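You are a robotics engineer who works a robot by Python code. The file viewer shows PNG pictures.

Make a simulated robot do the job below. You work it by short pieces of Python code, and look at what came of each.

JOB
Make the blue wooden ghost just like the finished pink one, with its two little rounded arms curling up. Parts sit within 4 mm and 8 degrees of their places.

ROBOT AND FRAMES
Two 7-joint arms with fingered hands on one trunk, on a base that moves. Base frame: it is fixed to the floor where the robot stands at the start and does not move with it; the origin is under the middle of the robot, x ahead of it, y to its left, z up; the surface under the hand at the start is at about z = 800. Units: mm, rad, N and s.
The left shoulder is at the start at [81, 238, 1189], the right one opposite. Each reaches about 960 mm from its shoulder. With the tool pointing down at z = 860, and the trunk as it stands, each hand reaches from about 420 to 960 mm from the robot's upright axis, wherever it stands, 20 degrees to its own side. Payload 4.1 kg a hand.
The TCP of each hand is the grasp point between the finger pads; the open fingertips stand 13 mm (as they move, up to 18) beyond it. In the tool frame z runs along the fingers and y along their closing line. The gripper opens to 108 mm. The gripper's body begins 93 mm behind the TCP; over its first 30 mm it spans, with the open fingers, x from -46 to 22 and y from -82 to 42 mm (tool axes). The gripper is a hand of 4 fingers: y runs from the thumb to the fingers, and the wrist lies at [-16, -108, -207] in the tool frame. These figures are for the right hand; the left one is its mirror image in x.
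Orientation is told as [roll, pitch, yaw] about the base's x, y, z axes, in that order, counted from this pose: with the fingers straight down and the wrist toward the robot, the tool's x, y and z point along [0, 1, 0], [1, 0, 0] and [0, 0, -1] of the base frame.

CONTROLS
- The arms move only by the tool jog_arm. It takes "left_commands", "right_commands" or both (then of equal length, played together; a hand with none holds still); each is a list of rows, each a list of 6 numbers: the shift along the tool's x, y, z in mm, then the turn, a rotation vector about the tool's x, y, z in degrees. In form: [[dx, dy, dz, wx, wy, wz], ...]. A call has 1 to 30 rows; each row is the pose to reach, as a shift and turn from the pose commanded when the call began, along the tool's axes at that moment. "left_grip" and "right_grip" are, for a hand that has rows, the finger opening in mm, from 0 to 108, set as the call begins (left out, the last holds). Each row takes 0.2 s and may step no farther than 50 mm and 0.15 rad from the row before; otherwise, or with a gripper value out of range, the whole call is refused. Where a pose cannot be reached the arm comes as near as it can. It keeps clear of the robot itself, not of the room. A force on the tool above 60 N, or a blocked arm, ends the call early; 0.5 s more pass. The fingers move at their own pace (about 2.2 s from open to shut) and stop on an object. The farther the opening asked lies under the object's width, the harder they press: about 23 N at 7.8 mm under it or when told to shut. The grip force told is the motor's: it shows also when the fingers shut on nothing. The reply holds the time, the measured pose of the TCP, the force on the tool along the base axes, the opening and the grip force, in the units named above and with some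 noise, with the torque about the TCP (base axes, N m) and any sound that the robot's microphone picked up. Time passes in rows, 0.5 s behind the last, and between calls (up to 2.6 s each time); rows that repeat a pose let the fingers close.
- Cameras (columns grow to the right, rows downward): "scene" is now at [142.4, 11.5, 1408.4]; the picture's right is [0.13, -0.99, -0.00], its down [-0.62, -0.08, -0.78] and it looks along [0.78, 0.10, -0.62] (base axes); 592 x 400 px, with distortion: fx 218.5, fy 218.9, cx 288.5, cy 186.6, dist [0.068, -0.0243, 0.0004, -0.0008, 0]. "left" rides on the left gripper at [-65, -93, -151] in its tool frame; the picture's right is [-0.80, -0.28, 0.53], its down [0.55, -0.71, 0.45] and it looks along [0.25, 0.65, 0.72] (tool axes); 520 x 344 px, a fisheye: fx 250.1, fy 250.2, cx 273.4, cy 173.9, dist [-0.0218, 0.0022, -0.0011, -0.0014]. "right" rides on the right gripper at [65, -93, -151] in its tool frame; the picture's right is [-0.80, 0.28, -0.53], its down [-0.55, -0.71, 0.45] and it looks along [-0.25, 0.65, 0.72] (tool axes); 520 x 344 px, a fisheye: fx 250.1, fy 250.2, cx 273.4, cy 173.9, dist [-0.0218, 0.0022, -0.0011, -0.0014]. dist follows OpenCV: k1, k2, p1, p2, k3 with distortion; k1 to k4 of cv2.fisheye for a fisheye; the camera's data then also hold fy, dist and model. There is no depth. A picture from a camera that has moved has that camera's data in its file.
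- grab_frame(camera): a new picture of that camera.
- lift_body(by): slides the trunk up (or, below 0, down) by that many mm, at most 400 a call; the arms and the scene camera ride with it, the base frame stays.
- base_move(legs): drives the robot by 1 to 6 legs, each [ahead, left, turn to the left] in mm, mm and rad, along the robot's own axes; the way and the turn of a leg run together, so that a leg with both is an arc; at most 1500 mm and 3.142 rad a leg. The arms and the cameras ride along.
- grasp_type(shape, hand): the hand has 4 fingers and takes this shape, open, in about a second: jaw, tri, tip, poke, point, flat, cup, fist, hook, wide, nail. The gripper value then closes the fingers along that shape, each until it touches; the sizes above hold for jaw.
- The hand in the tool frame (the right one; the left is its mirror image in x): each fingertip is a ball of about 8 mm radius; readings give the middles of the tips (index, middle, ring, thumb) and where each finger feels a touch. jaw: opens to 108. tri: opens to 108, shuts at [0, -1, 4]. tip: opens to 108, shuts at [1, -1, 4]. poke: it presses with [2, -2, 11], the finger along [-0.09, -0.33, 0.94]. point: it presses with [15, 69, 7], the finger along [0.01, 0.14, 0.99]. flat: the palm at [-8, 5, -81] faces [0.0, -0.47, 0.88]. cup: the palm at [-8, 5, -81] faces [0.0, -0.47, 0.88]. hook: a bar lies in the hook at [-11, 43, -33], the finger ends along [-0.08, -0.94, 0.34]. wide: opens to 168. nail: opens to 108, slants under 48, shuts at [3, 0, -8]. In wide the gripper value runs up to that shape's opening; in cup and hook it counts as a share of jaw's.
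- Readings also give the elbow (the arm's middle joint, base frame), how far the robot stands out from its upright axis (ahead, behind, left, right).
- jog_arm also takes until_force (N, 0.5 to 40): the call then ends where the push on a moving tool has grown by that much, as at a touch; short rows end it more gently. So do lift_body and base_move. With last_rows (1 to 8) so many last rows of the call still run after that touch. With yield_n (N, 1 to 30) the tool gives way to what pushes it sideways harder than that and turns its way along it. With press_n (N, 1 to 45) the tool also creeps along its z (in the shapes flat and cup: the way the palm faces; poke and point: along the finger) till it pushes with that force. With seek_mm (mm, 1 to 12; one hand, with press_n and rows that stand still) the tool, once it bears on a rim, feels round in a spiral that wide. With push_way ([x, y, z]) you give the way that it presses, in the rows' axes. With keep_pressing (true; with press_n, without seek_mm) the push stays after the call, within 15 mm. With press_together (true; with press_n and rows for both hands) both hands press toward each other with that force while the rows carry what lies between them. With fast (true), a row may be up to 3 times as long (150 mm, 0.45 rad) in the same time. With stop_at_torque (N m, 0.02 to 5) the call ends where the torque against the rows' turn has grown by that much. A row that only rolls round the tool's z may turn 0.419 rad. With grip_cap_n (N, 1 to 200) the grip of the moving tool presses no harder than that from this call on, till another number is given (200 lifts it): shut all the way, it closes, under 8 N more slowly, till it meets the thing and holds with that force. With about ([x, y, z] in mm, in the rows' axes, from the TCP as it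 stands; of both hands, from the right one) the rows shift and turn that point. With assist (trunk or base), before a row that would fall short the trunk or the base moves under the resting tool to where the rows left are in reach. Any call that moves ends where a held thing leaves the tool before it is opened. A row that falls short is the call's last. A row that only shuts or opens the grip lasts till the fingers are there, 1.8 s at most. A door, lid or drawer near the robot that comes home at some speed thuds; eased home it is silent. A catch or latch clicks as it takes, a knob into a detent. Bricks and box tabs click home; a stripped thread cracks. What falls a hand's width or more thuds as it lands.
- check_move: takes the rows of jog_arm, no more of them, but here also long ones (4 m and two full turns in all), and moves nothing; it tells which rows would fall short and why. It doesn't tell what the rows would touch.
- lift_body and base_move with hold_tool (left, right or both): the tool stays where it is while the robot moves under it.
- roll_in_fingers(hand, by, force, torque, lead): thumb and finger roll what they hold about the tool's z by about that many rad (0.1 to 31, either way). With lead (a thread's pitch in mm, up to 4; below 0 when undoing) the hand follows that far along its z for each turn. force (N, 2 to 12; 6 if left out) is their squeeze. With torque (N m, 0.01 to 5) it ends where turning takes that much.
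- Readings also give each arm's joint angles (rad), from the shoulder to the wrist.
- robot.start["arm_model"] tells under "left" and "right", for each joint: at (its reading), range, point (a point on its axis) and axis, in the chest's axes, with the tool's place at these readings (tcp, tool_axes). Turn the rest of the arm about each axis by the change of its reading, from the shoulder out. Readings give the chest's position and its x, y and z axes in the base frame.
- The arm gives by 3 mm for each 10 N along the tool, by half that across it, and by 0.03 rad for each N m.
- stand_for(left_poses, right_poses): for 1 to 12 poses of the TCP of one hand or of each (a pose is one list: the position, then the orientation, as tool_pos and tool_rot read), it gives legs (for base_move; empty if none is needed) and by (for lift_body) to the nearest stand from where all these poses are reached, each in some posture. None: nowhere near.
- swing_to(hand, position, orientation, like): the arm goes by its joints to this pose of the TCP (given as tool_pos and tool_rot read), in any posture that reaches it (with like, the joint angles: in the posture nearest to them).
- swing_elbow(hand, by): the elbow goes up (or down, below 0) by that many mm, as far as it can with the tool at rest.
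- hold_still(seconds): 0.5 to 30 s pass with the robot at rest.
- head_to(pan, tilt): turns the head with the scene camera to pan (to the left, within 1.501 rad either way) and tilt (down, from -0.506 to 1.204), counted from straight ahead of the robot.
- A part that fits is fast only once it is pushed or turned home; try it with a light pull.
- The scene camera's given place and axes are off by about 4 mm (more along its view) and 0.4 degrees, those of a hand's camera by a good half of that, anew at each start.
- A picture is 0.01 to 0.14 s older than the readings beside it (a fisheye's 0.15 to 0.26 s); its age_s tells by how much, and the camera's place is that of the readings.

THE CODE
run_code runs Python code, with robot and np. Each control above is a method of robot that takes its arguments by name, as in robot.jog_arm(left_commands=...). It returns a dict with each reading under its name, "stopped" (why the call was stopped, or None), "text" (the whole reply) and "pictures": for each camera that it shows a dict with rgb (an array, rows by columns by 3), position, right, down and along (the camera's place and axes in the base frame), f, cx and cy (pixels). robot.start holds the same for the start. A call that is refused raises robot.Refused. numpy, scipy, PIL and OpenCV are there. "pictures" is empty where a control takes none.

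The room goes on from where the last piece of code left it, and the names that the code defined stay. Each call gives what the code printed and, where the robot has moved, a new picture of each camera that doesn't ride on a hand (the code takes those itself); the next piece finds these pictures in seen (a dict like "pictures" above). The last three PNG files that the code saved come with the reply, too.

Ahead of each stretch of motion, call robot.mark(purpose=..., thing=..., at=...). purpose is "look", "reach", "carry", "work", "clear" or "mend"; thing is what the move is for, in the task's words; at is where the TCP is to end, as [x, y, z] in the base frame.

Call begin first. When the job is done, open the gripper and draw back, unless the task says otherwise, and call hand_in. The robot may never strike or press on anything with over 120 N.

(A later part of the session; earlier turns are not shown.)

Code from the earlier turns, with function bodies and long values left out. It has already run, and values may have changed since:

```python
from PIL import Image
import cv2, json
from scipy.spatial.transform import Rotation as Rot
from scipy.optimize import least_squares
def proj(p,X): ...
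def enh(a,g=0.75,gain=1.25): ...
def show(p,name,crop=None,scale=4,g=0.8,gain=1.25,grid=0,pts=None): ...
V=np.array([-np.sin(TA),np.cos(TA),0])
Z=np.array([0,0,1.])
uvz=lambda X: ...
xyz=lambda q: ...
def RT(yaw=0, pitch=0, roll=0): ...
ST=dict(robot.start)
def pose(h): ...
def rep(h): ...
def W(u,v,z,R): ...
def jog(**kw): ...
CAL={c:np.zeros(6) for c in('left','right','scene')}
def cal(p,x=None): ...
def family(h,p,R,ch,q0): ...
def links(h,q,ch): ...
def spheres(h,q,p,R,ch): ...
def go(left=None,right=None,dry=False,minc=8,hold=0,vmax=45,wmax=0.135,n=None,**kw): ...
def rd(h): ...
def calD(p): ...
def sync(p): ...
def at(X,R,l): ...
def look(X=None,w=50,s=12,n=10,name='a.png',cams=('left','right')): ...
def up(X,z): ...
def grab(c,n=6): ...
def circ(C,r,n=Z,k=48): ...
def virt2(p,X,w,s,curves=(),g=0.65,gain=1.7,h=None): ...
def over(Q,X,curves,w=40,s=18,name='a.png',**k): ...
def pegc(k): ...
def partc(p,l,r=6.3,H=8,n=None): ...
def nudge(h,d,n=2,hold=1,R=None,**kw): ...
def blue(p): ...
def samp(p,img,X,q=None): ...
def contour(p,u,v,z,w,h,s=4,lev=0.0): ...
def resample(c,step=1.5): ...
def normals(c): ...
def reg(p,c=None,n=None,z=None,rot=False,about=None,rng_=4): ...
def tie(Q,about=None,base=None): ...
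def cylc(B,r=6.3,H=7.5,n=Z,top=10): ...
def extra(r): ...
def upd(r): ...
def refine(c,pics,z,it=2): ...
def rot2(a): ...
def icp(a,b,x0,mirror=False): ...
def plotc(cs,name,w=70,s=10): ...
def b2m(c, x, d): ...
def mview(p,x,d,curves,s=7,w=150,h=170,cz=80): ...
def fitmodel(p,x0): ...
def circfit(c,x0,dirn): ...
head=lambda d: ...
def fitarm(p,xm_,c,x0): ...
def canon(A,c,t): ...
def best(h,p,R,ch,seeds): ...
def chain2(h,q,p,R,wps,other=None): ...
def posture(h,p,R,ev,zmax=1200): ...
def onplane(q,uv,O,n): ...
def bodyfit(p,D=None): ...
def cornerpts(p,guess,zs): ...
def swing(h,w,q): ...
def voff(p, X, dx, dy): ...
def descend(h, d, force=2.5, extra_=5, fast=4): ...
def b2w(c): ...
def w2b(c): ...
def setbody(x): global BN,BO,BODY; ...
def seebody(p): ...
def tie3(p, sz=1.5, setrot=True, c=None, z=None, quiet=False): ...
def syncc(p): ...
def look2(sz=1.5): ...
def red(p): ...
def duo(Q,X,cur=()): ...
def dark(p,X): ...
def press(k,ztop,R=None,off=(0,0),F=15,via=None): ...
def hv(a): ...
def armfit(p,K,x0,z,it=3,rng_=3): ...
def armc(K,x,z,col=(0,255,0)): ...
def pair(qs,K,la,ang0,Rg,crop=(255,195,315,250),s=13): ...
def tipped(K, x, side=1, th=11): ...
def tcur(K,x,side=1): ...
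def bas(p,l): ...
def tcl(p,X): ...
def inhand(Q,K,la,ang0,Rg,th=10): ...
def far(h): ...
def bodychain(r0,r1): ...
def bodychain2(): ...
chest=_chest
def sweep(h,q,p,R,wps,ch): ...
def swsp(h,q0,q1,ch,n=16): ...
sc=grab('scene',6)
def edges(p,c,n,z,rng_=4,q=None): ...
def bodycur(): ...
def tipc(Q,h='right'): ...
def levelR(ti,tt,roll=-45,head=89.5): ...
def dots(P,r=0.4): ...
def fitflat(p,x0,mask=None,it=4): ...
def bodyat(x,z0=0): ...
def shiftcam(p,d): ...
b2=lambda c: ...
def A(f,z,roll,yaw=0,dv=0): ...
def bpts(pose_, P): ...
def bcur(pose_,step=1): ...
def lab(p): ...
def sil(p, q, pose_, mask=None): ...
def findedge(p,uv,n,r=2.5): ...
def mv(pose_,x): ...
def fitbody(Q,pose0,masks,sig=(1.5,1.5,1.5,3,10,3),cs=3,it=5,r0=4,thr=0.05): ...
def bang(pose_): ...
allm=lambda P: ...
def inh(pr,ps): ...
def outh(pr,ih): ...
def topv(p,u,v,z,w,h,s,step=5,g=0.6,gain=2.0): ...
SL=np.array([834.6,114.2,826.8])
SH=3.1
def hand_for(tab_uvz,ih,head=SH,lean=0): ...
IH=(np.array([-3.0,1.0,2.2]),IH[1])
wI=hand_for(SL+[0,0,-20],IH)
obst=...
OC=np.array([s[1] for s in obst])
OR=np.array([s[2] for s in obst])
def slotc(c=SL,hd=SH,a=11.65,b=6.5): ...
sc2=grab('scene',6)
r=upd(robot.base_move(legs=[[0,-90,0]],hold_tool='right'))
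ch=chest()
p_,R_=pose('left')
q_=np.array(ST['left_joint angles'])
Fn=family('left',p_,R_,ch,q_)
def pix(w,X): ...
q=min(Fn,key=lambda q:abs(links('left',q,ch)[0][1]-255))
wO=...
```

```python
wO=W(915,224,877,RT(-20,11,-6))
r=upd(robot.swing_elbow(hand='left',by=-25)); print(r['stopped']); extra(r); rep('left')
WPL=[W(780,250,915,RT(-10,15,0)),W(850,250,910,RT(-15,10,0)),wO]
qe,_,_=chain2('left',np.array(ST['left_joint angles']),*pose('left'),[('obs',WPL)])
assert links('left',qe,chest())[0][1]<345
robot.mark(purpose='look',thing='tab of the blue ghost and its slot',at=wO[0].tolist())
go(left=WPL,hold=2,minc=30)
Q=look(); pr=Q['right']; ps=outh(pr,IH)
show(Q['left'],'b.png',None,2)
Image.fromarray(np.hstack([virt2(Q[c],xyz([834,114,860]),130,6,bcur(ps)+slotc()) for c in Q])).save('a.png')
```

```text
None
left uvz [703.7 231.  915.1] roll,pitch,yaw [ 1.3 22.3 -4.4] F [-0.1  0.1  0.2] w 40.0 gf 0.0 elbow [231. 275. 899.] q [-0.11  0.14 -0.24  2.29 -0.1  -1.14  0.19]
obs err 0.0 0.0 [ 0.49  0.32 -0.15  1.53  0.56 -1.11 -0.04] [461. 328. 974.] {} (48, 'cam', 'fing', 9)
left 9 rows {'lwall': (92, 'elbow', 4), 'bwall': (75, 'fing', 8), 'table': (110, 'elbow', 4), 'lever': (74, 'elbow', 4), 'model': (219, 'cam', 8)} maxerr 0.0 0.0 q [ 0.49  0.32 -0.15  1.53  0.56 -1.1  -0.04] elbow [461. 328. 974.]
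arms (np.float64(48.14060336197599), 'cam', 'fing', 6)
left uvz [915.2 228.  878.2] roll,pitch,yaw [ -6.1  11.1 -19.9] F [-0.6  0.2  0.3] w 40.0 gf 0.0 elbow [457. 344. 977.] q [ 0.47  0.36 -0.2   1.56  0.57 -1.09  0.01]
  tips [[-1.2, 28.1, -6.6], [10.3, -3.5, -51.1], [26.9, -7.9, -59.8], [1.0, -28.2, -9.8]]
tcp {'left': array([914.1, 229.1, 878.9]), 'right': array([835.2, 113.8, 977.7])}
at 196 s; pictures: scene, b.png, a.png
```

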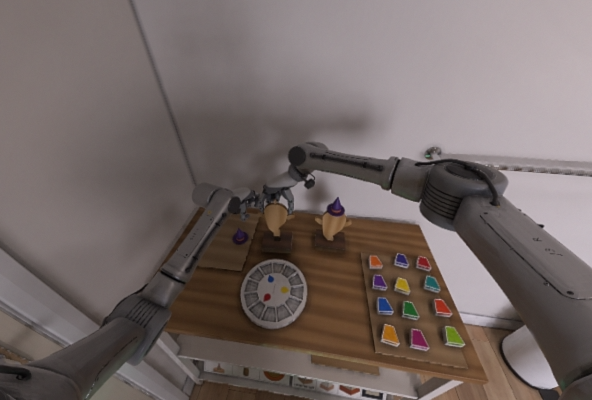

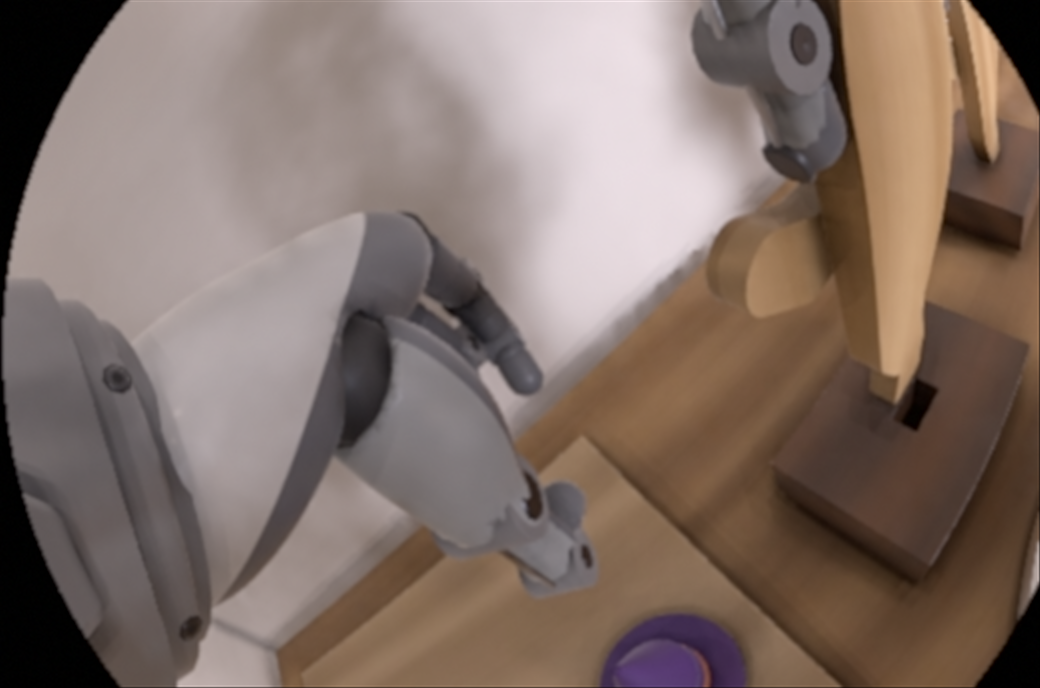

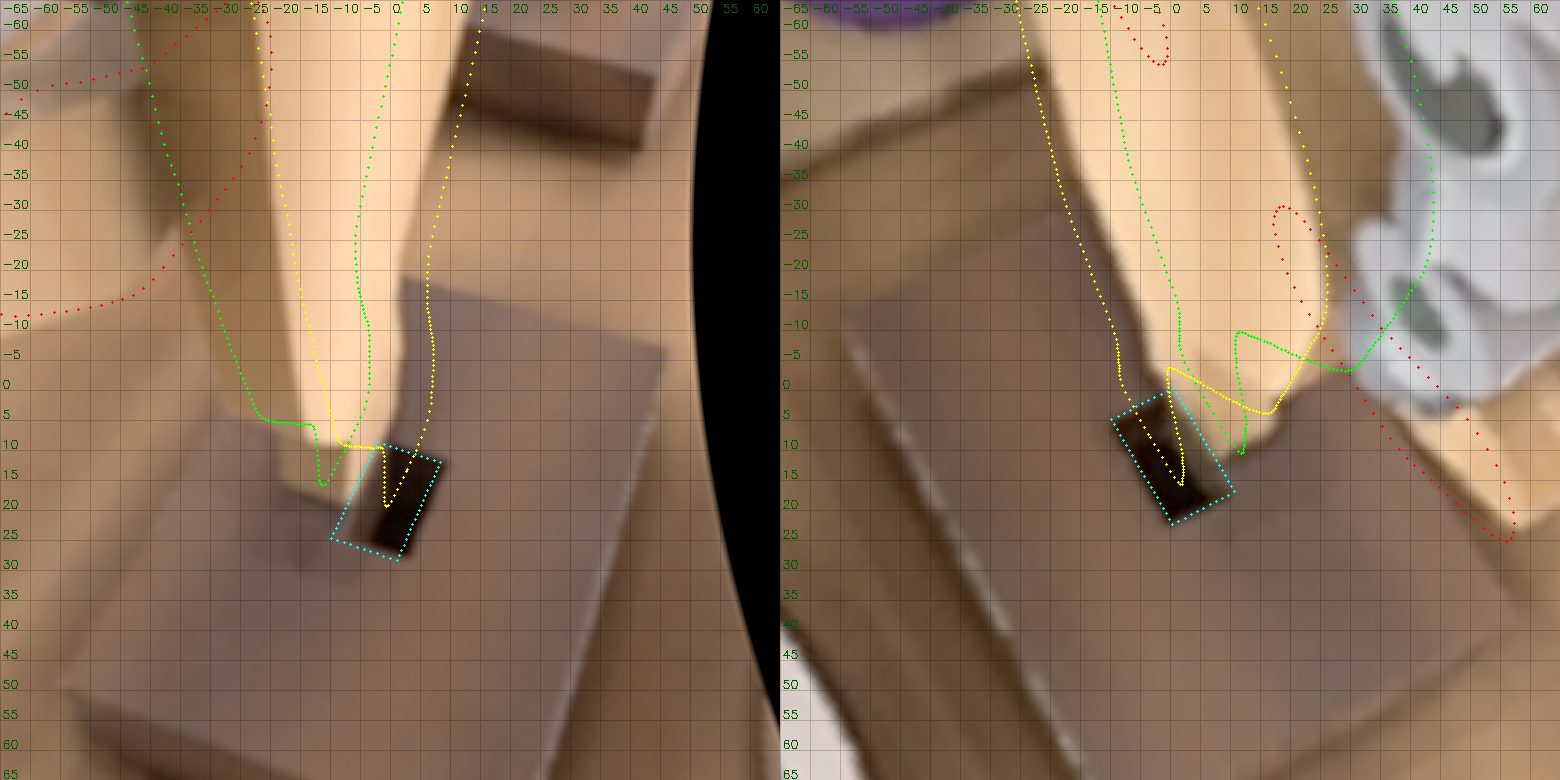

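```python
def rect(a,b,n=14,f=0.85):
    t=np.linspace(-f,f,n); o=np.ones(n)
    P=np.r_[np.c_[o*b,t*a],np.c_[-o*b,t*a],np.c_[t*b,o*a],np.c_[t*b,-o*a]]; Tn=np.r_[np.c_[0*o,o],np.c_[0*o,o],np.c_[o,0*o],np.c_[o,0*o]]
    return P,Tn
def basepts(hd,a,b,n=14,f=.85):
    P,Tn=rect(a,b,n,f); return xyz(np.c_[P@rot2(hd).T+SL[:2],np.full(len(P),SL[2])]),xyz(np.c_[Tn@rot2(hd).T,np.zeros(len(P))])
def tiebase(p,a=11.65,b=6.5,it=4,A=55,B=40,sz=1.0,slot=True,quiet=False):
    q0=cal(p,CAL[p['cam']]); x=np.r_[uvz(p.get('shift',np.zeros(3))),SH,0,0]
    cam=lambda x:dict(q0,position=q0['position']+xyz(x[:3]))
    def model(x):
        a1,t1=basepts(x[3],A+x[4],B+x[4],24,.92); a2,t2=basepts(x[3],a+x[5],b+x[5],8,.7)
        return (np.r_[a1,a2],np.r_[t1,t2]) if slot else (a1,t1)
    for k in range(it):
        X,Tn=model(x); q=cam(x); uv=proj(q,X); t=proj(q,X+Tn*.5)-uv; t/=np.linalg.norm(t,axis=1)[:,None]; n=np.c_[t[:,1],-t[:,0]]
        e,w=findedge(p,uv,n,r=max(3-k,1.5)); m=(w>0.07)&(np.hypot(uv[:,0]-p['cx'],uv[:,1]-p['cy'])<245); tg=uv+n*e[:,None]
        s=least_squares(lambda x:np.r_[((proj(cam(x),model(x)[0])-tg)*n).sum(1)[m]/0.5,x[:2]/4,x[2]/sz,(x[3]-SH)/1,x[4]/.5,x[5]/.3],x,loss='cauchy',f_scale=.7); x=s.x
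    shiftcam(p,x[:3]); 
    if not quiet: print(p['cam'],'base tie',x.round(2),m.sum(),'med',round(np.median(np.abs(s.fun))*.5,2))
    return x
for c in Q: Q[c].pop('shift',None); tiebase(Q[c])
def basec(): return slotc()+[(basepts(SH,55,40,30,1)[0],(0,255,255))]
ps0=mv(outh(Q['right'],IH),[0,0,0,0,-2.5,0])
ps,xx,obs=fitbody(Q,ps0,{'left':lambda P:P[:,0]>850,'right':lambda P:(P[:,2]<810)|(P[:,0]>900)},it=6,cs=0.05,sig=(2,2,2,3,5,3)); bang(ps)
Image.fromarray(np.hstack([virt2(Q[c],xyz([834,114,860]),130,6,bcur(ps)+basec()) for c in Q])).save('a.png')
Image.fromarray(np.hstack([virt2(Q[c],xyz([838,114,835]),44,18,bcur(ps)+basec()) for c in Q])).save('b.png')
```

```text
left base tie [ 0.37  4.85  6.78  3.77  2.34 -0.26] 101 med 0.18
right base tie [ 0.38  0.84  0.05  3.6   2.84 -0.09] 94 med 0.21
fit [-0.67  0.77  1.66  1.08 -0.35 -0.12 -1.57 -0.   -0.01] {'left': 137, 'right': 164} med 0.2295138805761506
tab dir [ 0.05  0.02 -1.  ] lean fwd 3.1 left 1.2 face heading 2.6 contact [837.7 116.4 976.9] tab end [842.8 118.8 842. ]
at 196 s; pictures: a.png, b.png
```

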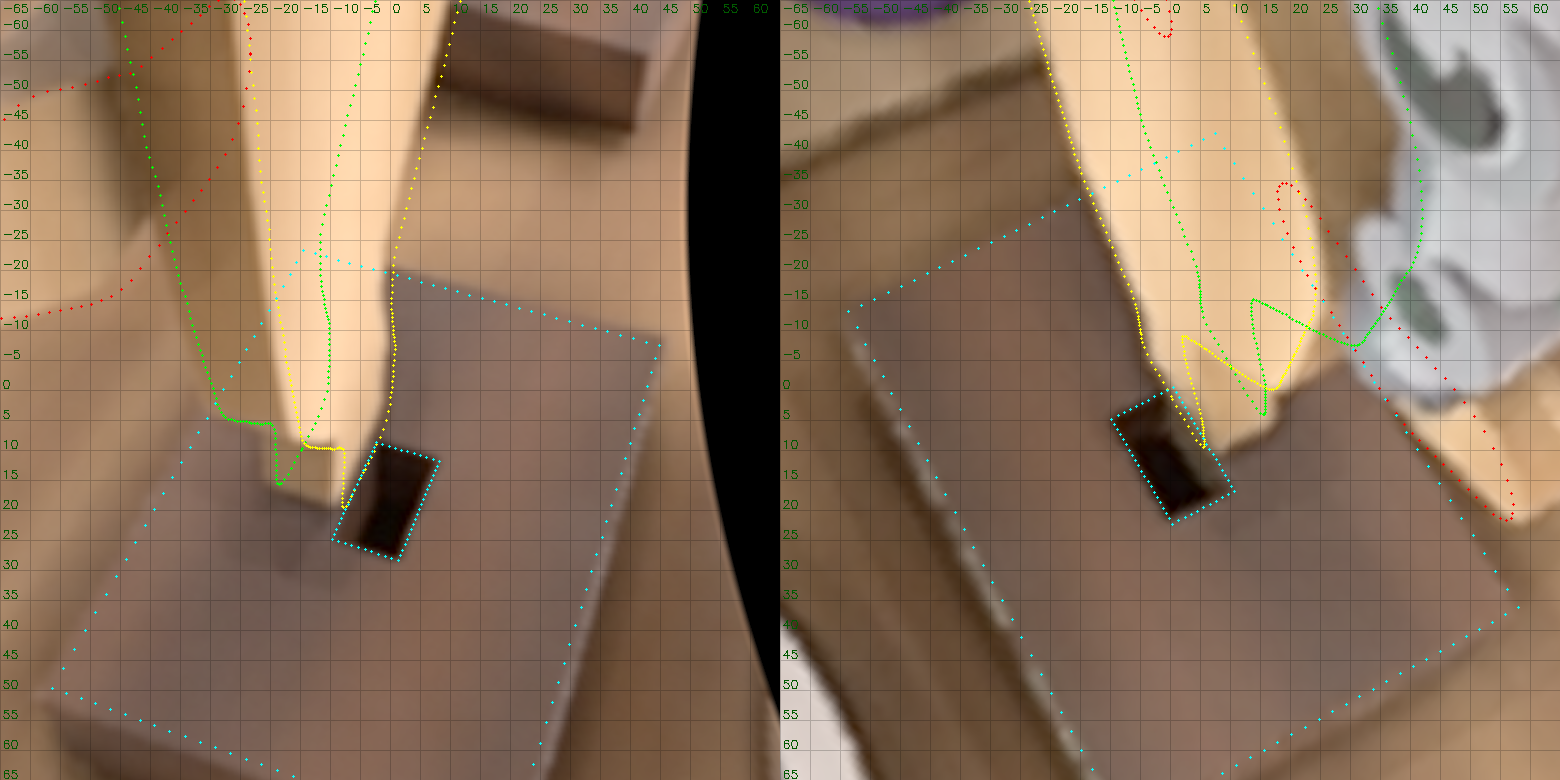

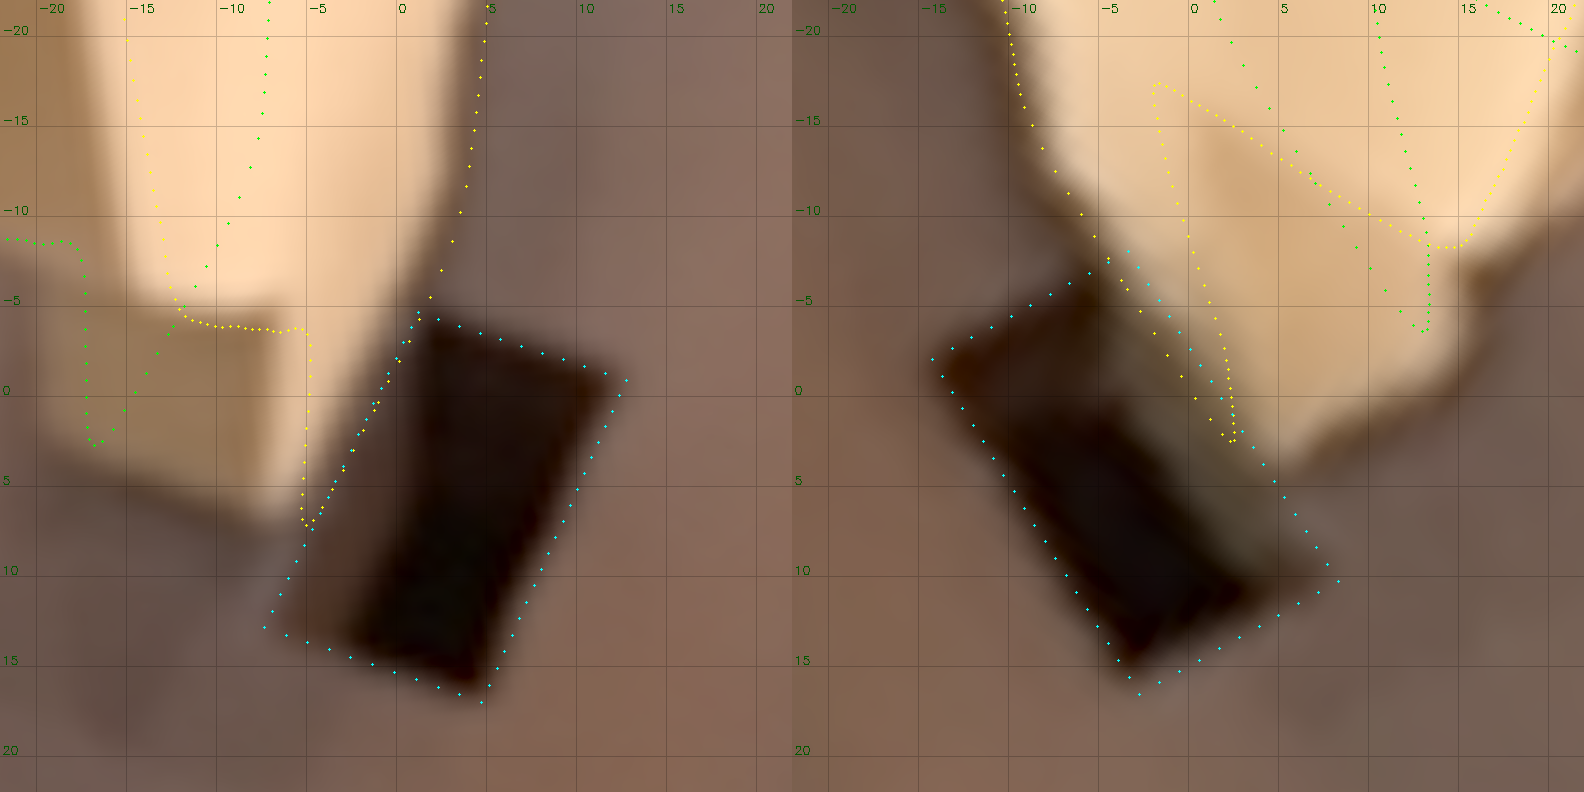

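```python
def vray(p,X,dx,dy):
    q=calD(p); d=X-q['position']; D=np.linalg.norm(d); d/=D; ex=np.cross(d,Z); ex/=np.linalg.norm(ex); ey=np.cross(d,ex)
    r=X+ex*dx+ey*dy-q['position']; return r/np.linalg.norm(r)
Xv=xyz([838,114,835])
RL={k:vray(Q['left'],Xv,*a) for k,a in dict(tb=(-7.3,7.1),tf=(-19.5,3.4),sfl=(-7.1,12.8),sbl=(4.9,16.8),sbr=(12.5,-1.0)).items()}
RR_={k:vray(Q['right'],Xv,*a) for k,a in dict(tb=(4.7,4.1),tf=(15.2,-0.8),sbl=(-14.4,-1.9),sbr=(-3,16.5),sfr=(8.3,10.3)).items()}
def corner(c,hd,f,l,a,b): return xyz([*(c[:2]+rot2(hd)@[f*b,l*a]),c[2]])
def slotfix(p,R):
    # camera position (height as read) from the rays to the slot's corners
    C0=cal(p,CAL[p['cam']])['position']; o=[]
    for k,r in R.items():
        if k[0]!='s': continue
        X=corner(SL,SH,1 if k[1]=='f' else -1,1 if k[2]=='l' else -1,11.65,6.5); t=(X[2]-C0[2])/r[2]; o.append(uvz(X-(C0+r*t)))
    print(np.round(o,2).tolist()); return np.mean(o,0)
sl_,sr_=slotfix(Q['left'],RL),slotfix(Q['right'],RR_); shiftcam(Q['left'],sl_); shiftcam(Q['right'],sr_)
def tabfit(RL,RR_,w=22.4,zp=None):
    def f(x):
        o=[]
        for p,R,l in((Q['left'],RL,1),(Q['right'],RR_,-1)):
            for k,fs in(('tb',-1),('tf',1)):
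                if k not in R: continue
                X=corner(x[:3],x[3],fs,l,w/2,6)-calD(p)['position']; o+=list(np.cross(X,R[k]))
        return np.r_[o,(x[3]-SH)*0.1,0 if zp is None else (x[2]-zp)*0.3]
    s=least_squares(f,[840,114,840,SH]); print('tab',s.x.round(2),'off',(s.x[:3]-SL).round(2),'rms',np.sqrt((s.fun**2).mean()).round(2)); return s.x
tb=tabfit(RL,RR_); tabfit(RL,RR_,23)
C_=uvz(bas(Q['right'],IH[0])); print('contact',C_,'lean',np.degrees(np.arctan2(tb[:2]-C_[:2],C_[2]-tb[2])),np.linalg.norm(tb[:3]-C_))
```

```text
[[2.51, 1.35, 0.0], [1.92, 1.46, 0.0], [1.64, 0.38, 0.0]]
[[0.61, 0.92, 0.0], [0.62, 0.68, 0.0], [0.41, 0.87, 0.0]]
tab [844.91 117.28 840.65   1.  ] off [10.31  3.08 13.85] rms 0.2
tab [844.73 117.36 841.33   1.16] off [10.13  3.16 14.53] rms 0.2
contact [838.55 115.65 975.22] lean [2.71 0.69] 134.72788721232803
at 196 s; pictures: none, as the robot has not moved
```

```python
def rmove(d,rot=(0,0,0),about=None,n=3,hold=2,**kw):
    p,R=pose('right'); M=Rot.from_rotvec(xyz(np.radians(rot))).as_matrix(); c=p+R@IH[0] if about is None else about
    p2=c+M@(p-c)+xyz(d); return nudge('right',p2-p,n=n,hold=hold,R=M@R,**kw)
robot.mark(purpose='carry',thing='blue ghost body',at=wI[0].tolist())
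print(uvz(Rot.from_rotvec(xyz(np.radians([-0.7,2.6,0]))).as_matrix()@xyz([6.4,1.6,-134.5])))
rmove([-4.0,-1.45,-8.8],rot=(-0.7,2.6,0.8),n=4)
Q=look(); shiftcam(Q['left'],sl_); shiftcam(Q['right'],sr_)
def tabc(x,w=22.4,H=20):
    P,_=rect(w/2,6,12,1); o=[xyz(np.c_[P@rot2(x[3]).T+x[:2],np.full(len(P),x[2])])]
    o+=[np.array([corner(np.array([x[0],x[1],x[2]+h]),x[3],f,l,w/2,6) for f in(1,-1) for l in(1,-1) for h in np.arange(0,H,2)])]
    return [(np.vstack(o),(0,255,0))]
Xv=xyz([835,114,830])
Image.fromarray(np.hstack([virt2(Q[c],Xv,40,20,tabc([834.6,114.2,831.8,SH])+slotc()) for c in Q])).save('a.png')
Image.fromarray(np.hstack([virt2(Q[c],Xv,40,20) for c in Q])).save('b.png')
```

```text
[   0.29   -0.04 -134.66]
right uvz [830.3 112.7 968.1] roll,pitch,yaw [ 7.9  0.8 90.8] F [ 0.4 -0.4 -0.2] w 77.2 gf 7.3 elbow [ 647. -249. 1242.] q [ 1.4   0.35 -1.31  1.19  1.94 -0.96 -0.61]
  tips [0.0, 46.2, 5.3] [-4.6, -46.5, 2.9] touch [[0.1, 40.0, 4.5], None, None, [-4.8, -39.1, 1.5]] M [-0.01, 0.01, 0.01]
tcp {'left': array([913.9, 229. , 878.5]), 'right': array([830.6, 112.6, 968.8])}
at 198 s; pictures: scene, a.png, b.png
```

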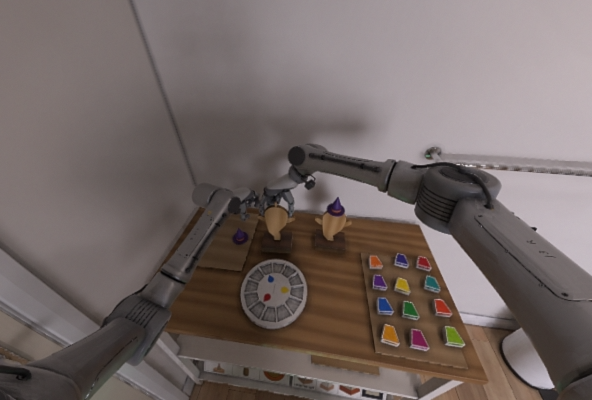

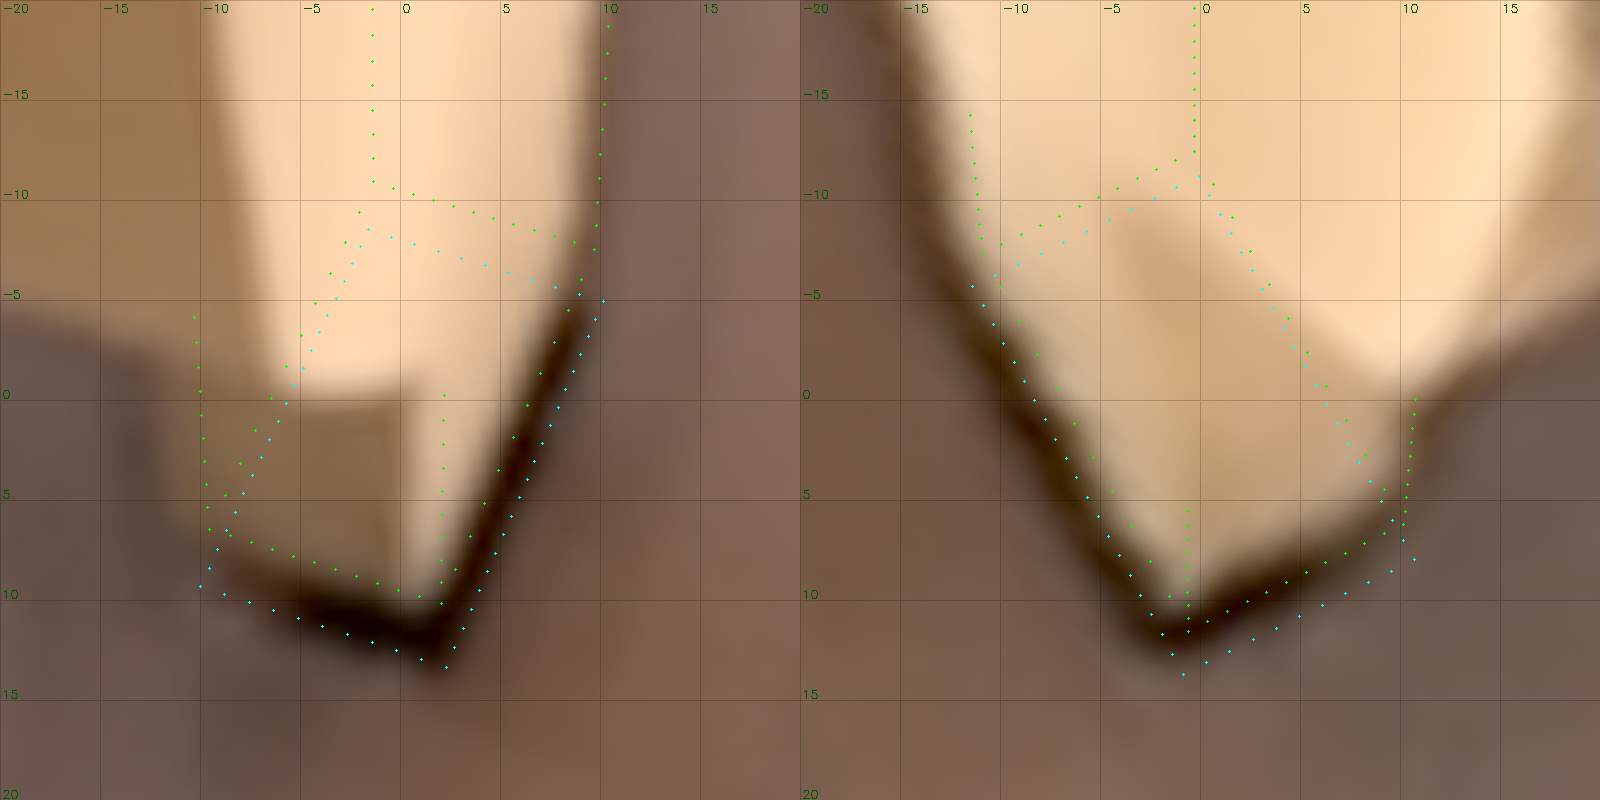

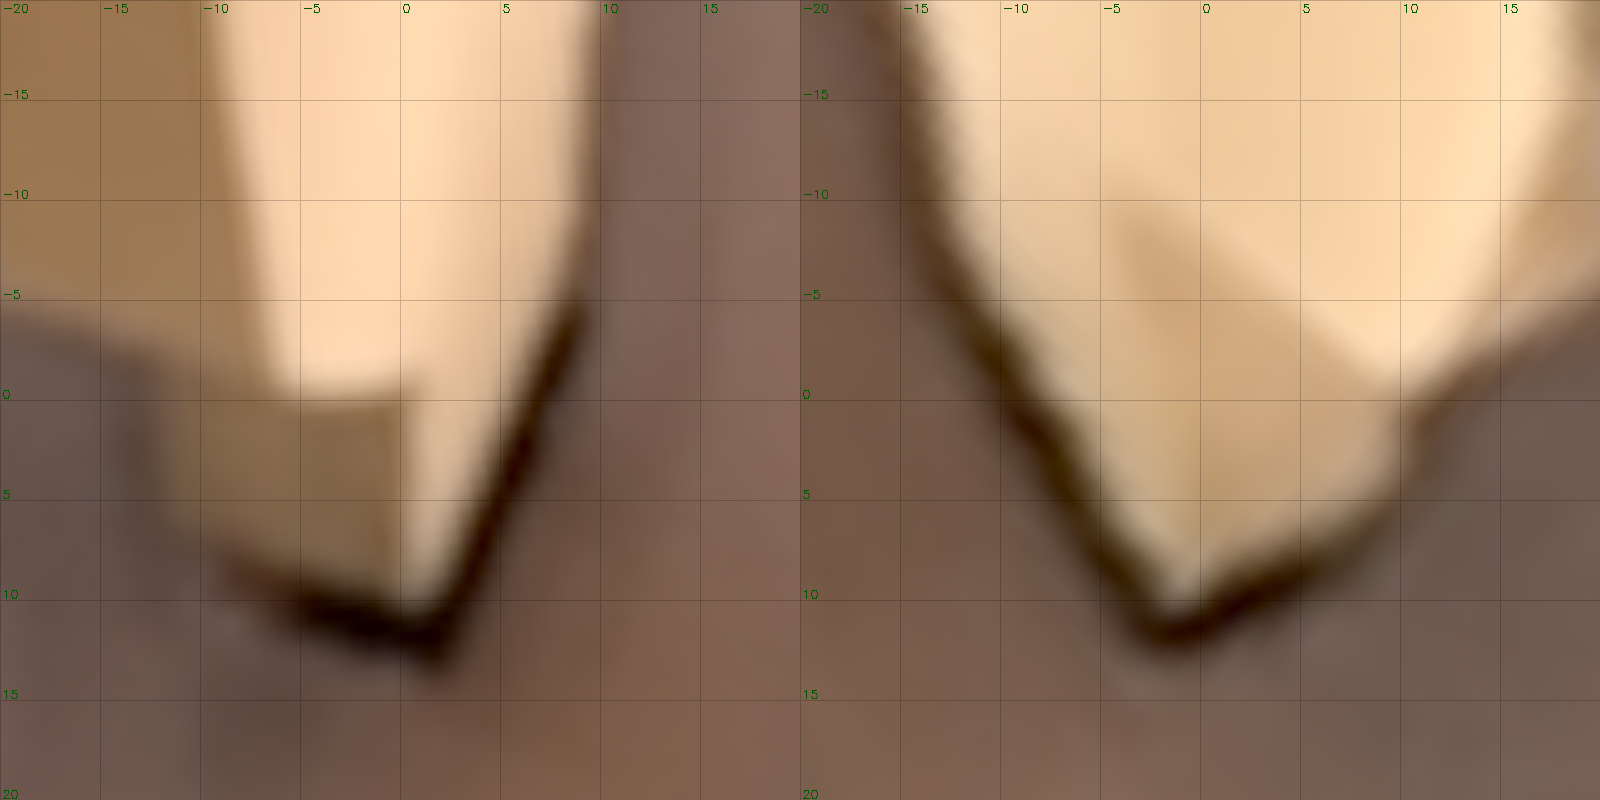

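```python
QS1=Q
rmove([-0.9,-1.0,-3.5],rot=(0,0,1.8),n=2)
Q=look(); shiftcam(Q['left'],sl_); shiftcam(Q['right'],sr_)
Image.fromarray(np.hstack([virt2(Q[c],Xv,40,20,tabc([834.6,114.2,828.3,SH])+slotc(),g=1,gain=1.5) for c in Q])).save('a.png')
```

```text
right uvz [829.2 113.7 964.2] roll,pitch,yaw [ 8.3  0.7 92.7] F [-0.1  0.2 -0.8] w 77.2 gf 7.4 elbow [ 647. -243. 1236.] q [ 1.4   0.33 -1.3   1.16  1.95 -0.99 -0.67]
  tips [0.0, 46.2, 5.3] [-4.6, -46.5, 2.9] touch [[0.3, 39.8, 4.2], None, None, [-5.1, -38.4, 2.3]] M [-0.01, 0.03, 0.0]
tcp {'left': array([913.9, 228.9, 878.7]), 'right': array([830.2, 111.5, 965. ])}
at 198 s; pictures: scene, a.png
```

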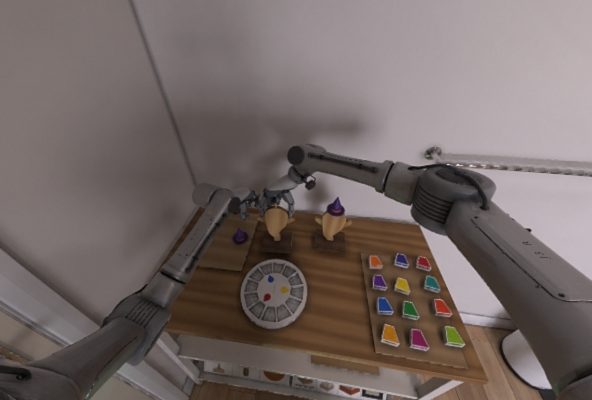

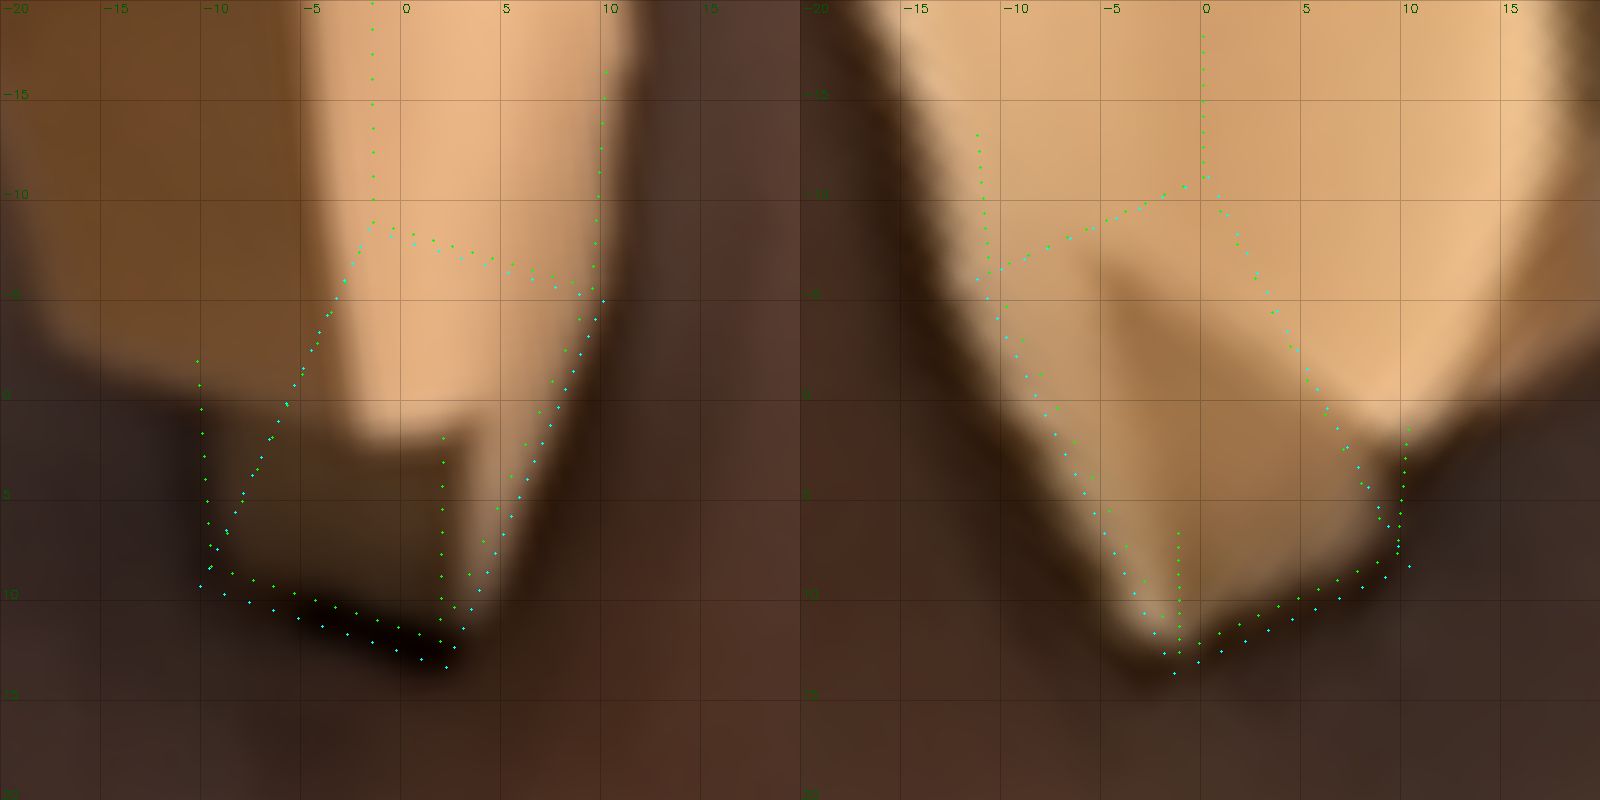

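```python
QS2=Q
rmove([1.1,0.5,-0.4],n=1,hold=2)
Q=look(); shiftcam(Q['left'],sl_); shiftcam(Q['right'],sr_)
Image.fromarray(np.hstack([virt2(Q[c],Xv,40,20,tabc([834.6,114.2,827.9,SH])+slotc(),g=.8,gain=1.6) for c in Q])).save('a.png')
```

```text
right uvz [831.3 111.4 963.7] roll,pitch,yaw [ 8.3  0.7 92.7] F [ 0.5 -0.  -0.9] w 77.2 gf 7.0 elbow [ 641. -239. 1235.] q [ 1.4   0.33 -1.3   1.15  1.95 -1.   -0.67]
  tips [0.0, 46.2, 5.3] [-4.6, -46.5, 2.9] touch [[-0.6, 40.1, 4.1], None, None, [-5.5, -39.0, 2.0]] M [-0.03, 0.02, -0.01]
tcp {'left': array([913.9, 228.9, 878.5]), 'right': array([830.3, 112.4, 964.2])}
at 199 s; pictures: scene, a.png
```

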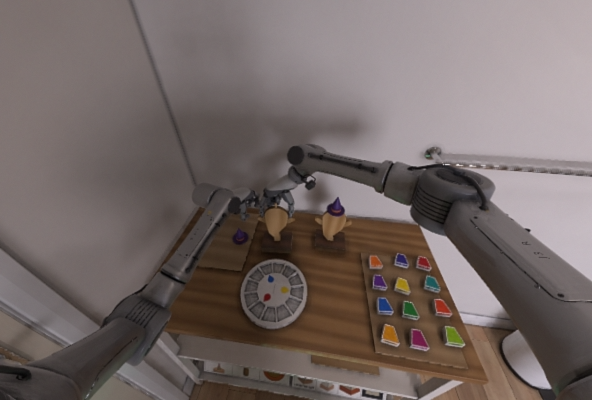

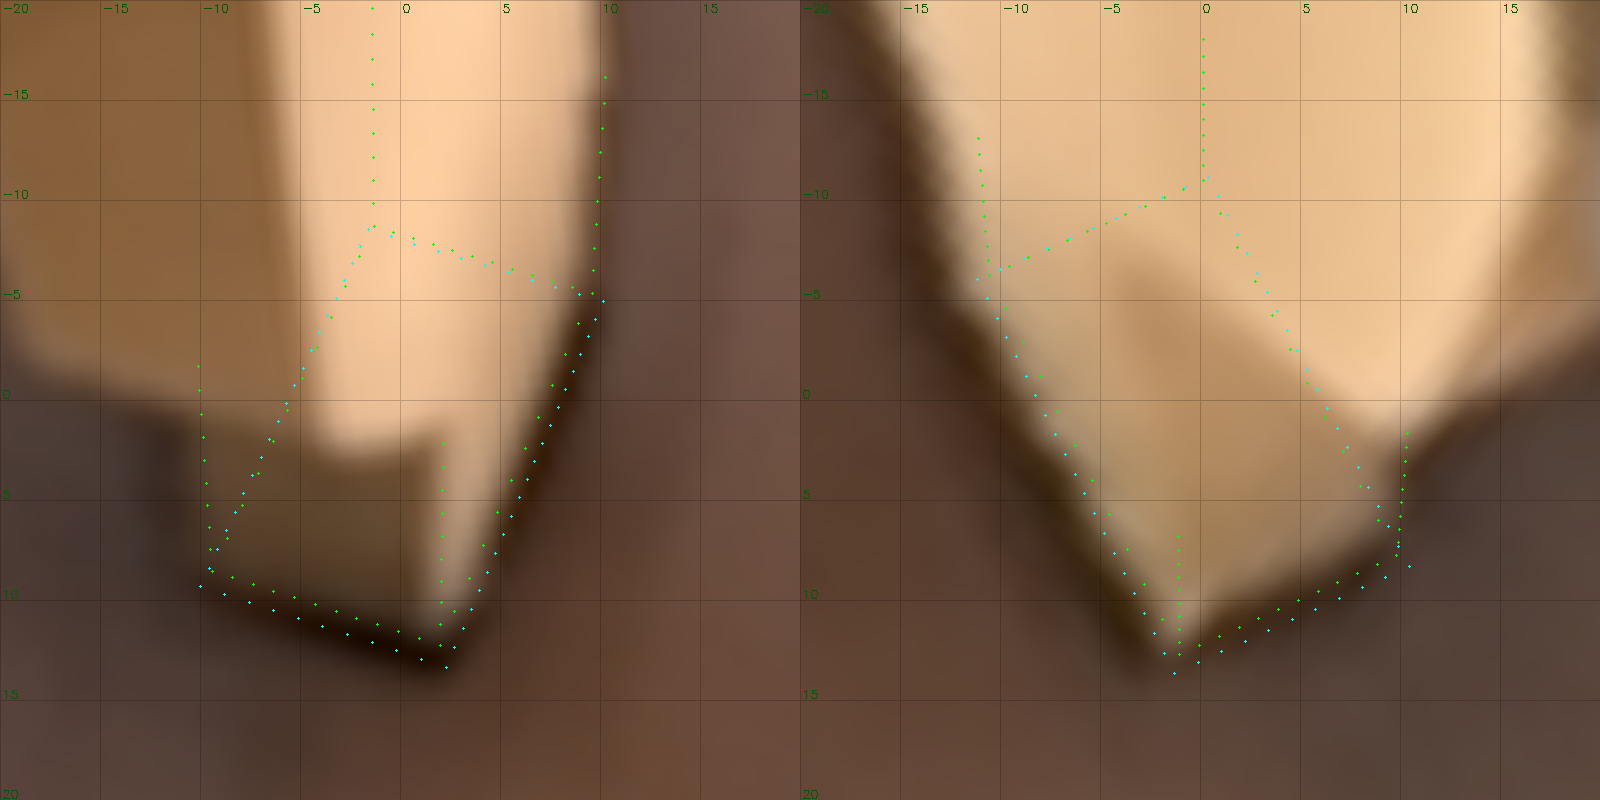

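```python
p_,R_=pose('right')
rows=[list(map(float,np.r_[R_.T@xyz([-0.1,-0.15,-z]),0,0,0])) for z in (1,2,3,4.5,6,8,10)]
r=upd(robot.jog_arm(right_commands=rows,until_force=2.5)); print(r['stopped']); rd('right')
Q=look(); shiftcam(Q['left'],sl_); shiftcam(Q['right'],sr_)
Image.fromarray(np.hstack([virt2(Q[c],Xv,40,20,slotc(),g=.8,gain=1.6) for c in Q])).save('a.png')
```

```text
stopped in row 4 (right hand): the force on the tool changed by as much as was asked; the commanded pose now lies on the row's line, as far along as the tool got
right uvz [831.5 113.4 962.2] roll,pitch,yaw [ 8.3  0.7 92.7] F [-0.6 -0.2  0.6] w 76.5 gf 6.7 elbow [ 645. -242. 1239.] q [ 1.39  0.33 -1.3   1.15  1.95 -1.   -0.67]
  tips [0.0, 46.2, 5.3] [-4.6, -44.8, 2.4] touch [[0.8, 40.1, 4.2], None, None, [-5.0, -39.0, 1.8]] M [0.02, 0.0, 0.0]
tcp {'left': array([913.9, 228.9, 878.7]), 'right': array([831.2, 111.5, 962.7])}
at 200 s; pictures: scene, a.png
```

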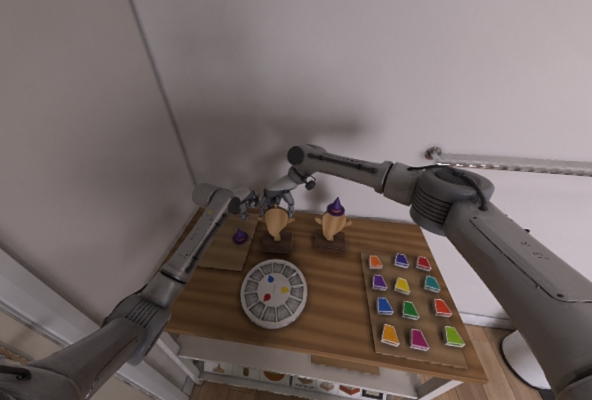

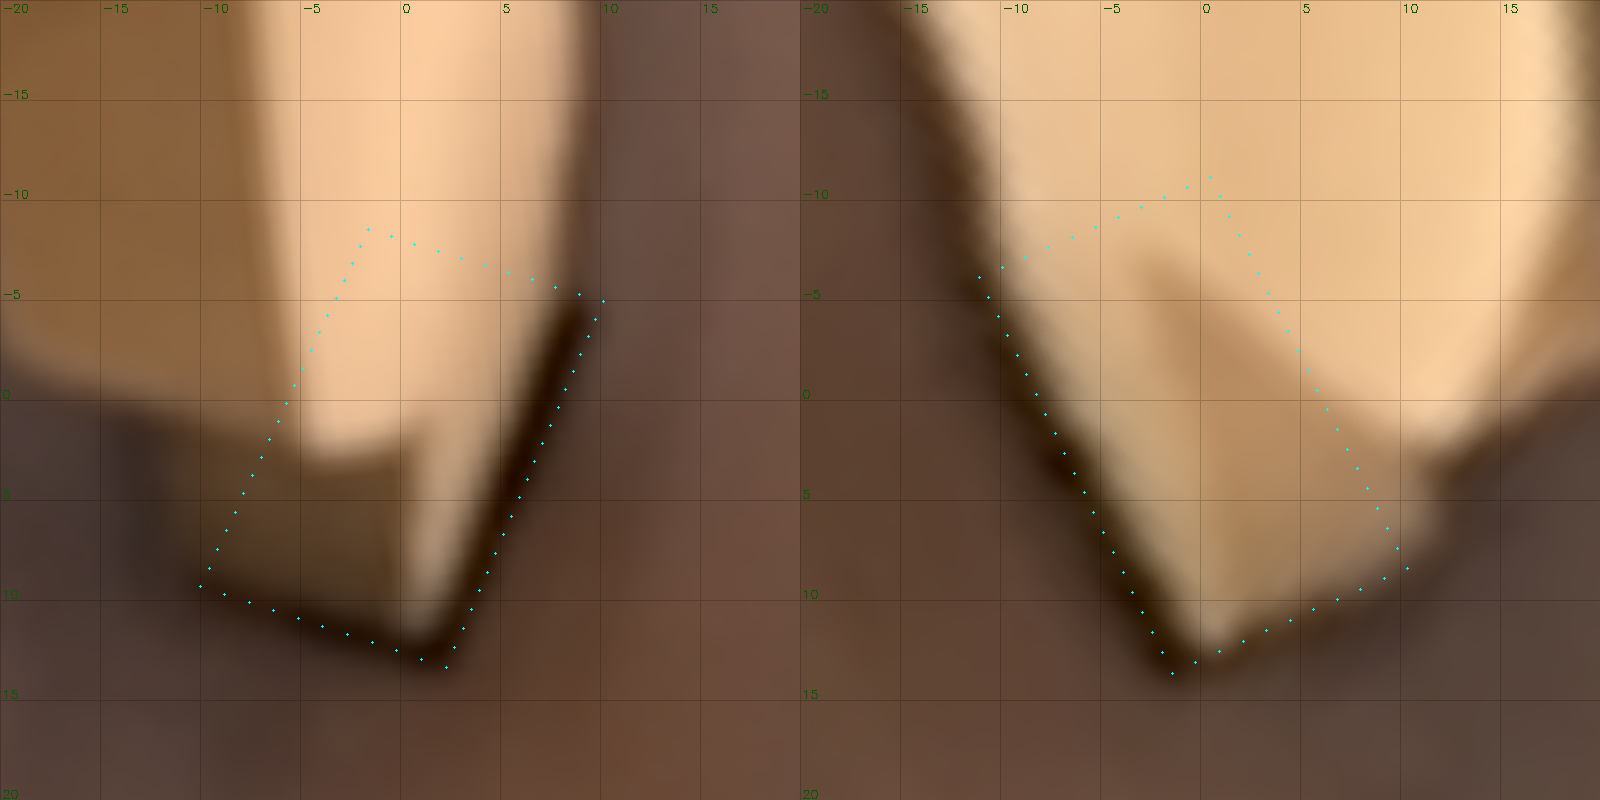

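```python
QS3=Q; p_,R_=pose('right')
rows=[list(map(float,np.r_[R_.T@xyz(a),0,0,0])) for a in ([-0.6,0.2,0.9],[-1.4,0.4,0.8],[-1.4,0.4,0.8],[-1.4,0.4,0.8])]
r=jog(right_commands=rows); rd('right')
Q=look(); shiftcam(Q['left'],sl_); shiftcam(Q['right'],sr_)
Image.fromarray(np.hstack([virt2(Q[c],Xv,40,20,tabc([834.6,114.2,827.4,SH])+slotc(),g=.8,gain=1.6) for c in Q])).save('a.png')
```

```text
right uvz [829.8 114.4 962.5] roll,pitch,yaw [ 8.3  0.7 92.7] F [-0.4  0.1 -0.5] w 76.5 gf 6.7 elbow [ 644. -241. 1236.] q [ 1.4   0.33 -1.3   1.16  1.94 -0.99 -0.66]
  tips [0.0, 46.2, 5.3] [-4.6, -44.8, 2.4] touch [[-0.1, 39.9, 4.4], None, None, [-4.6, -38.8, 1.9]] M [0.0, -0.01, 0.0]
tcp {'left': array([913.8, 228.9, 878.7]), 'right': array([828.4, 113.3, 963.5])}
at 201 s; pictures: scene, a.png
```

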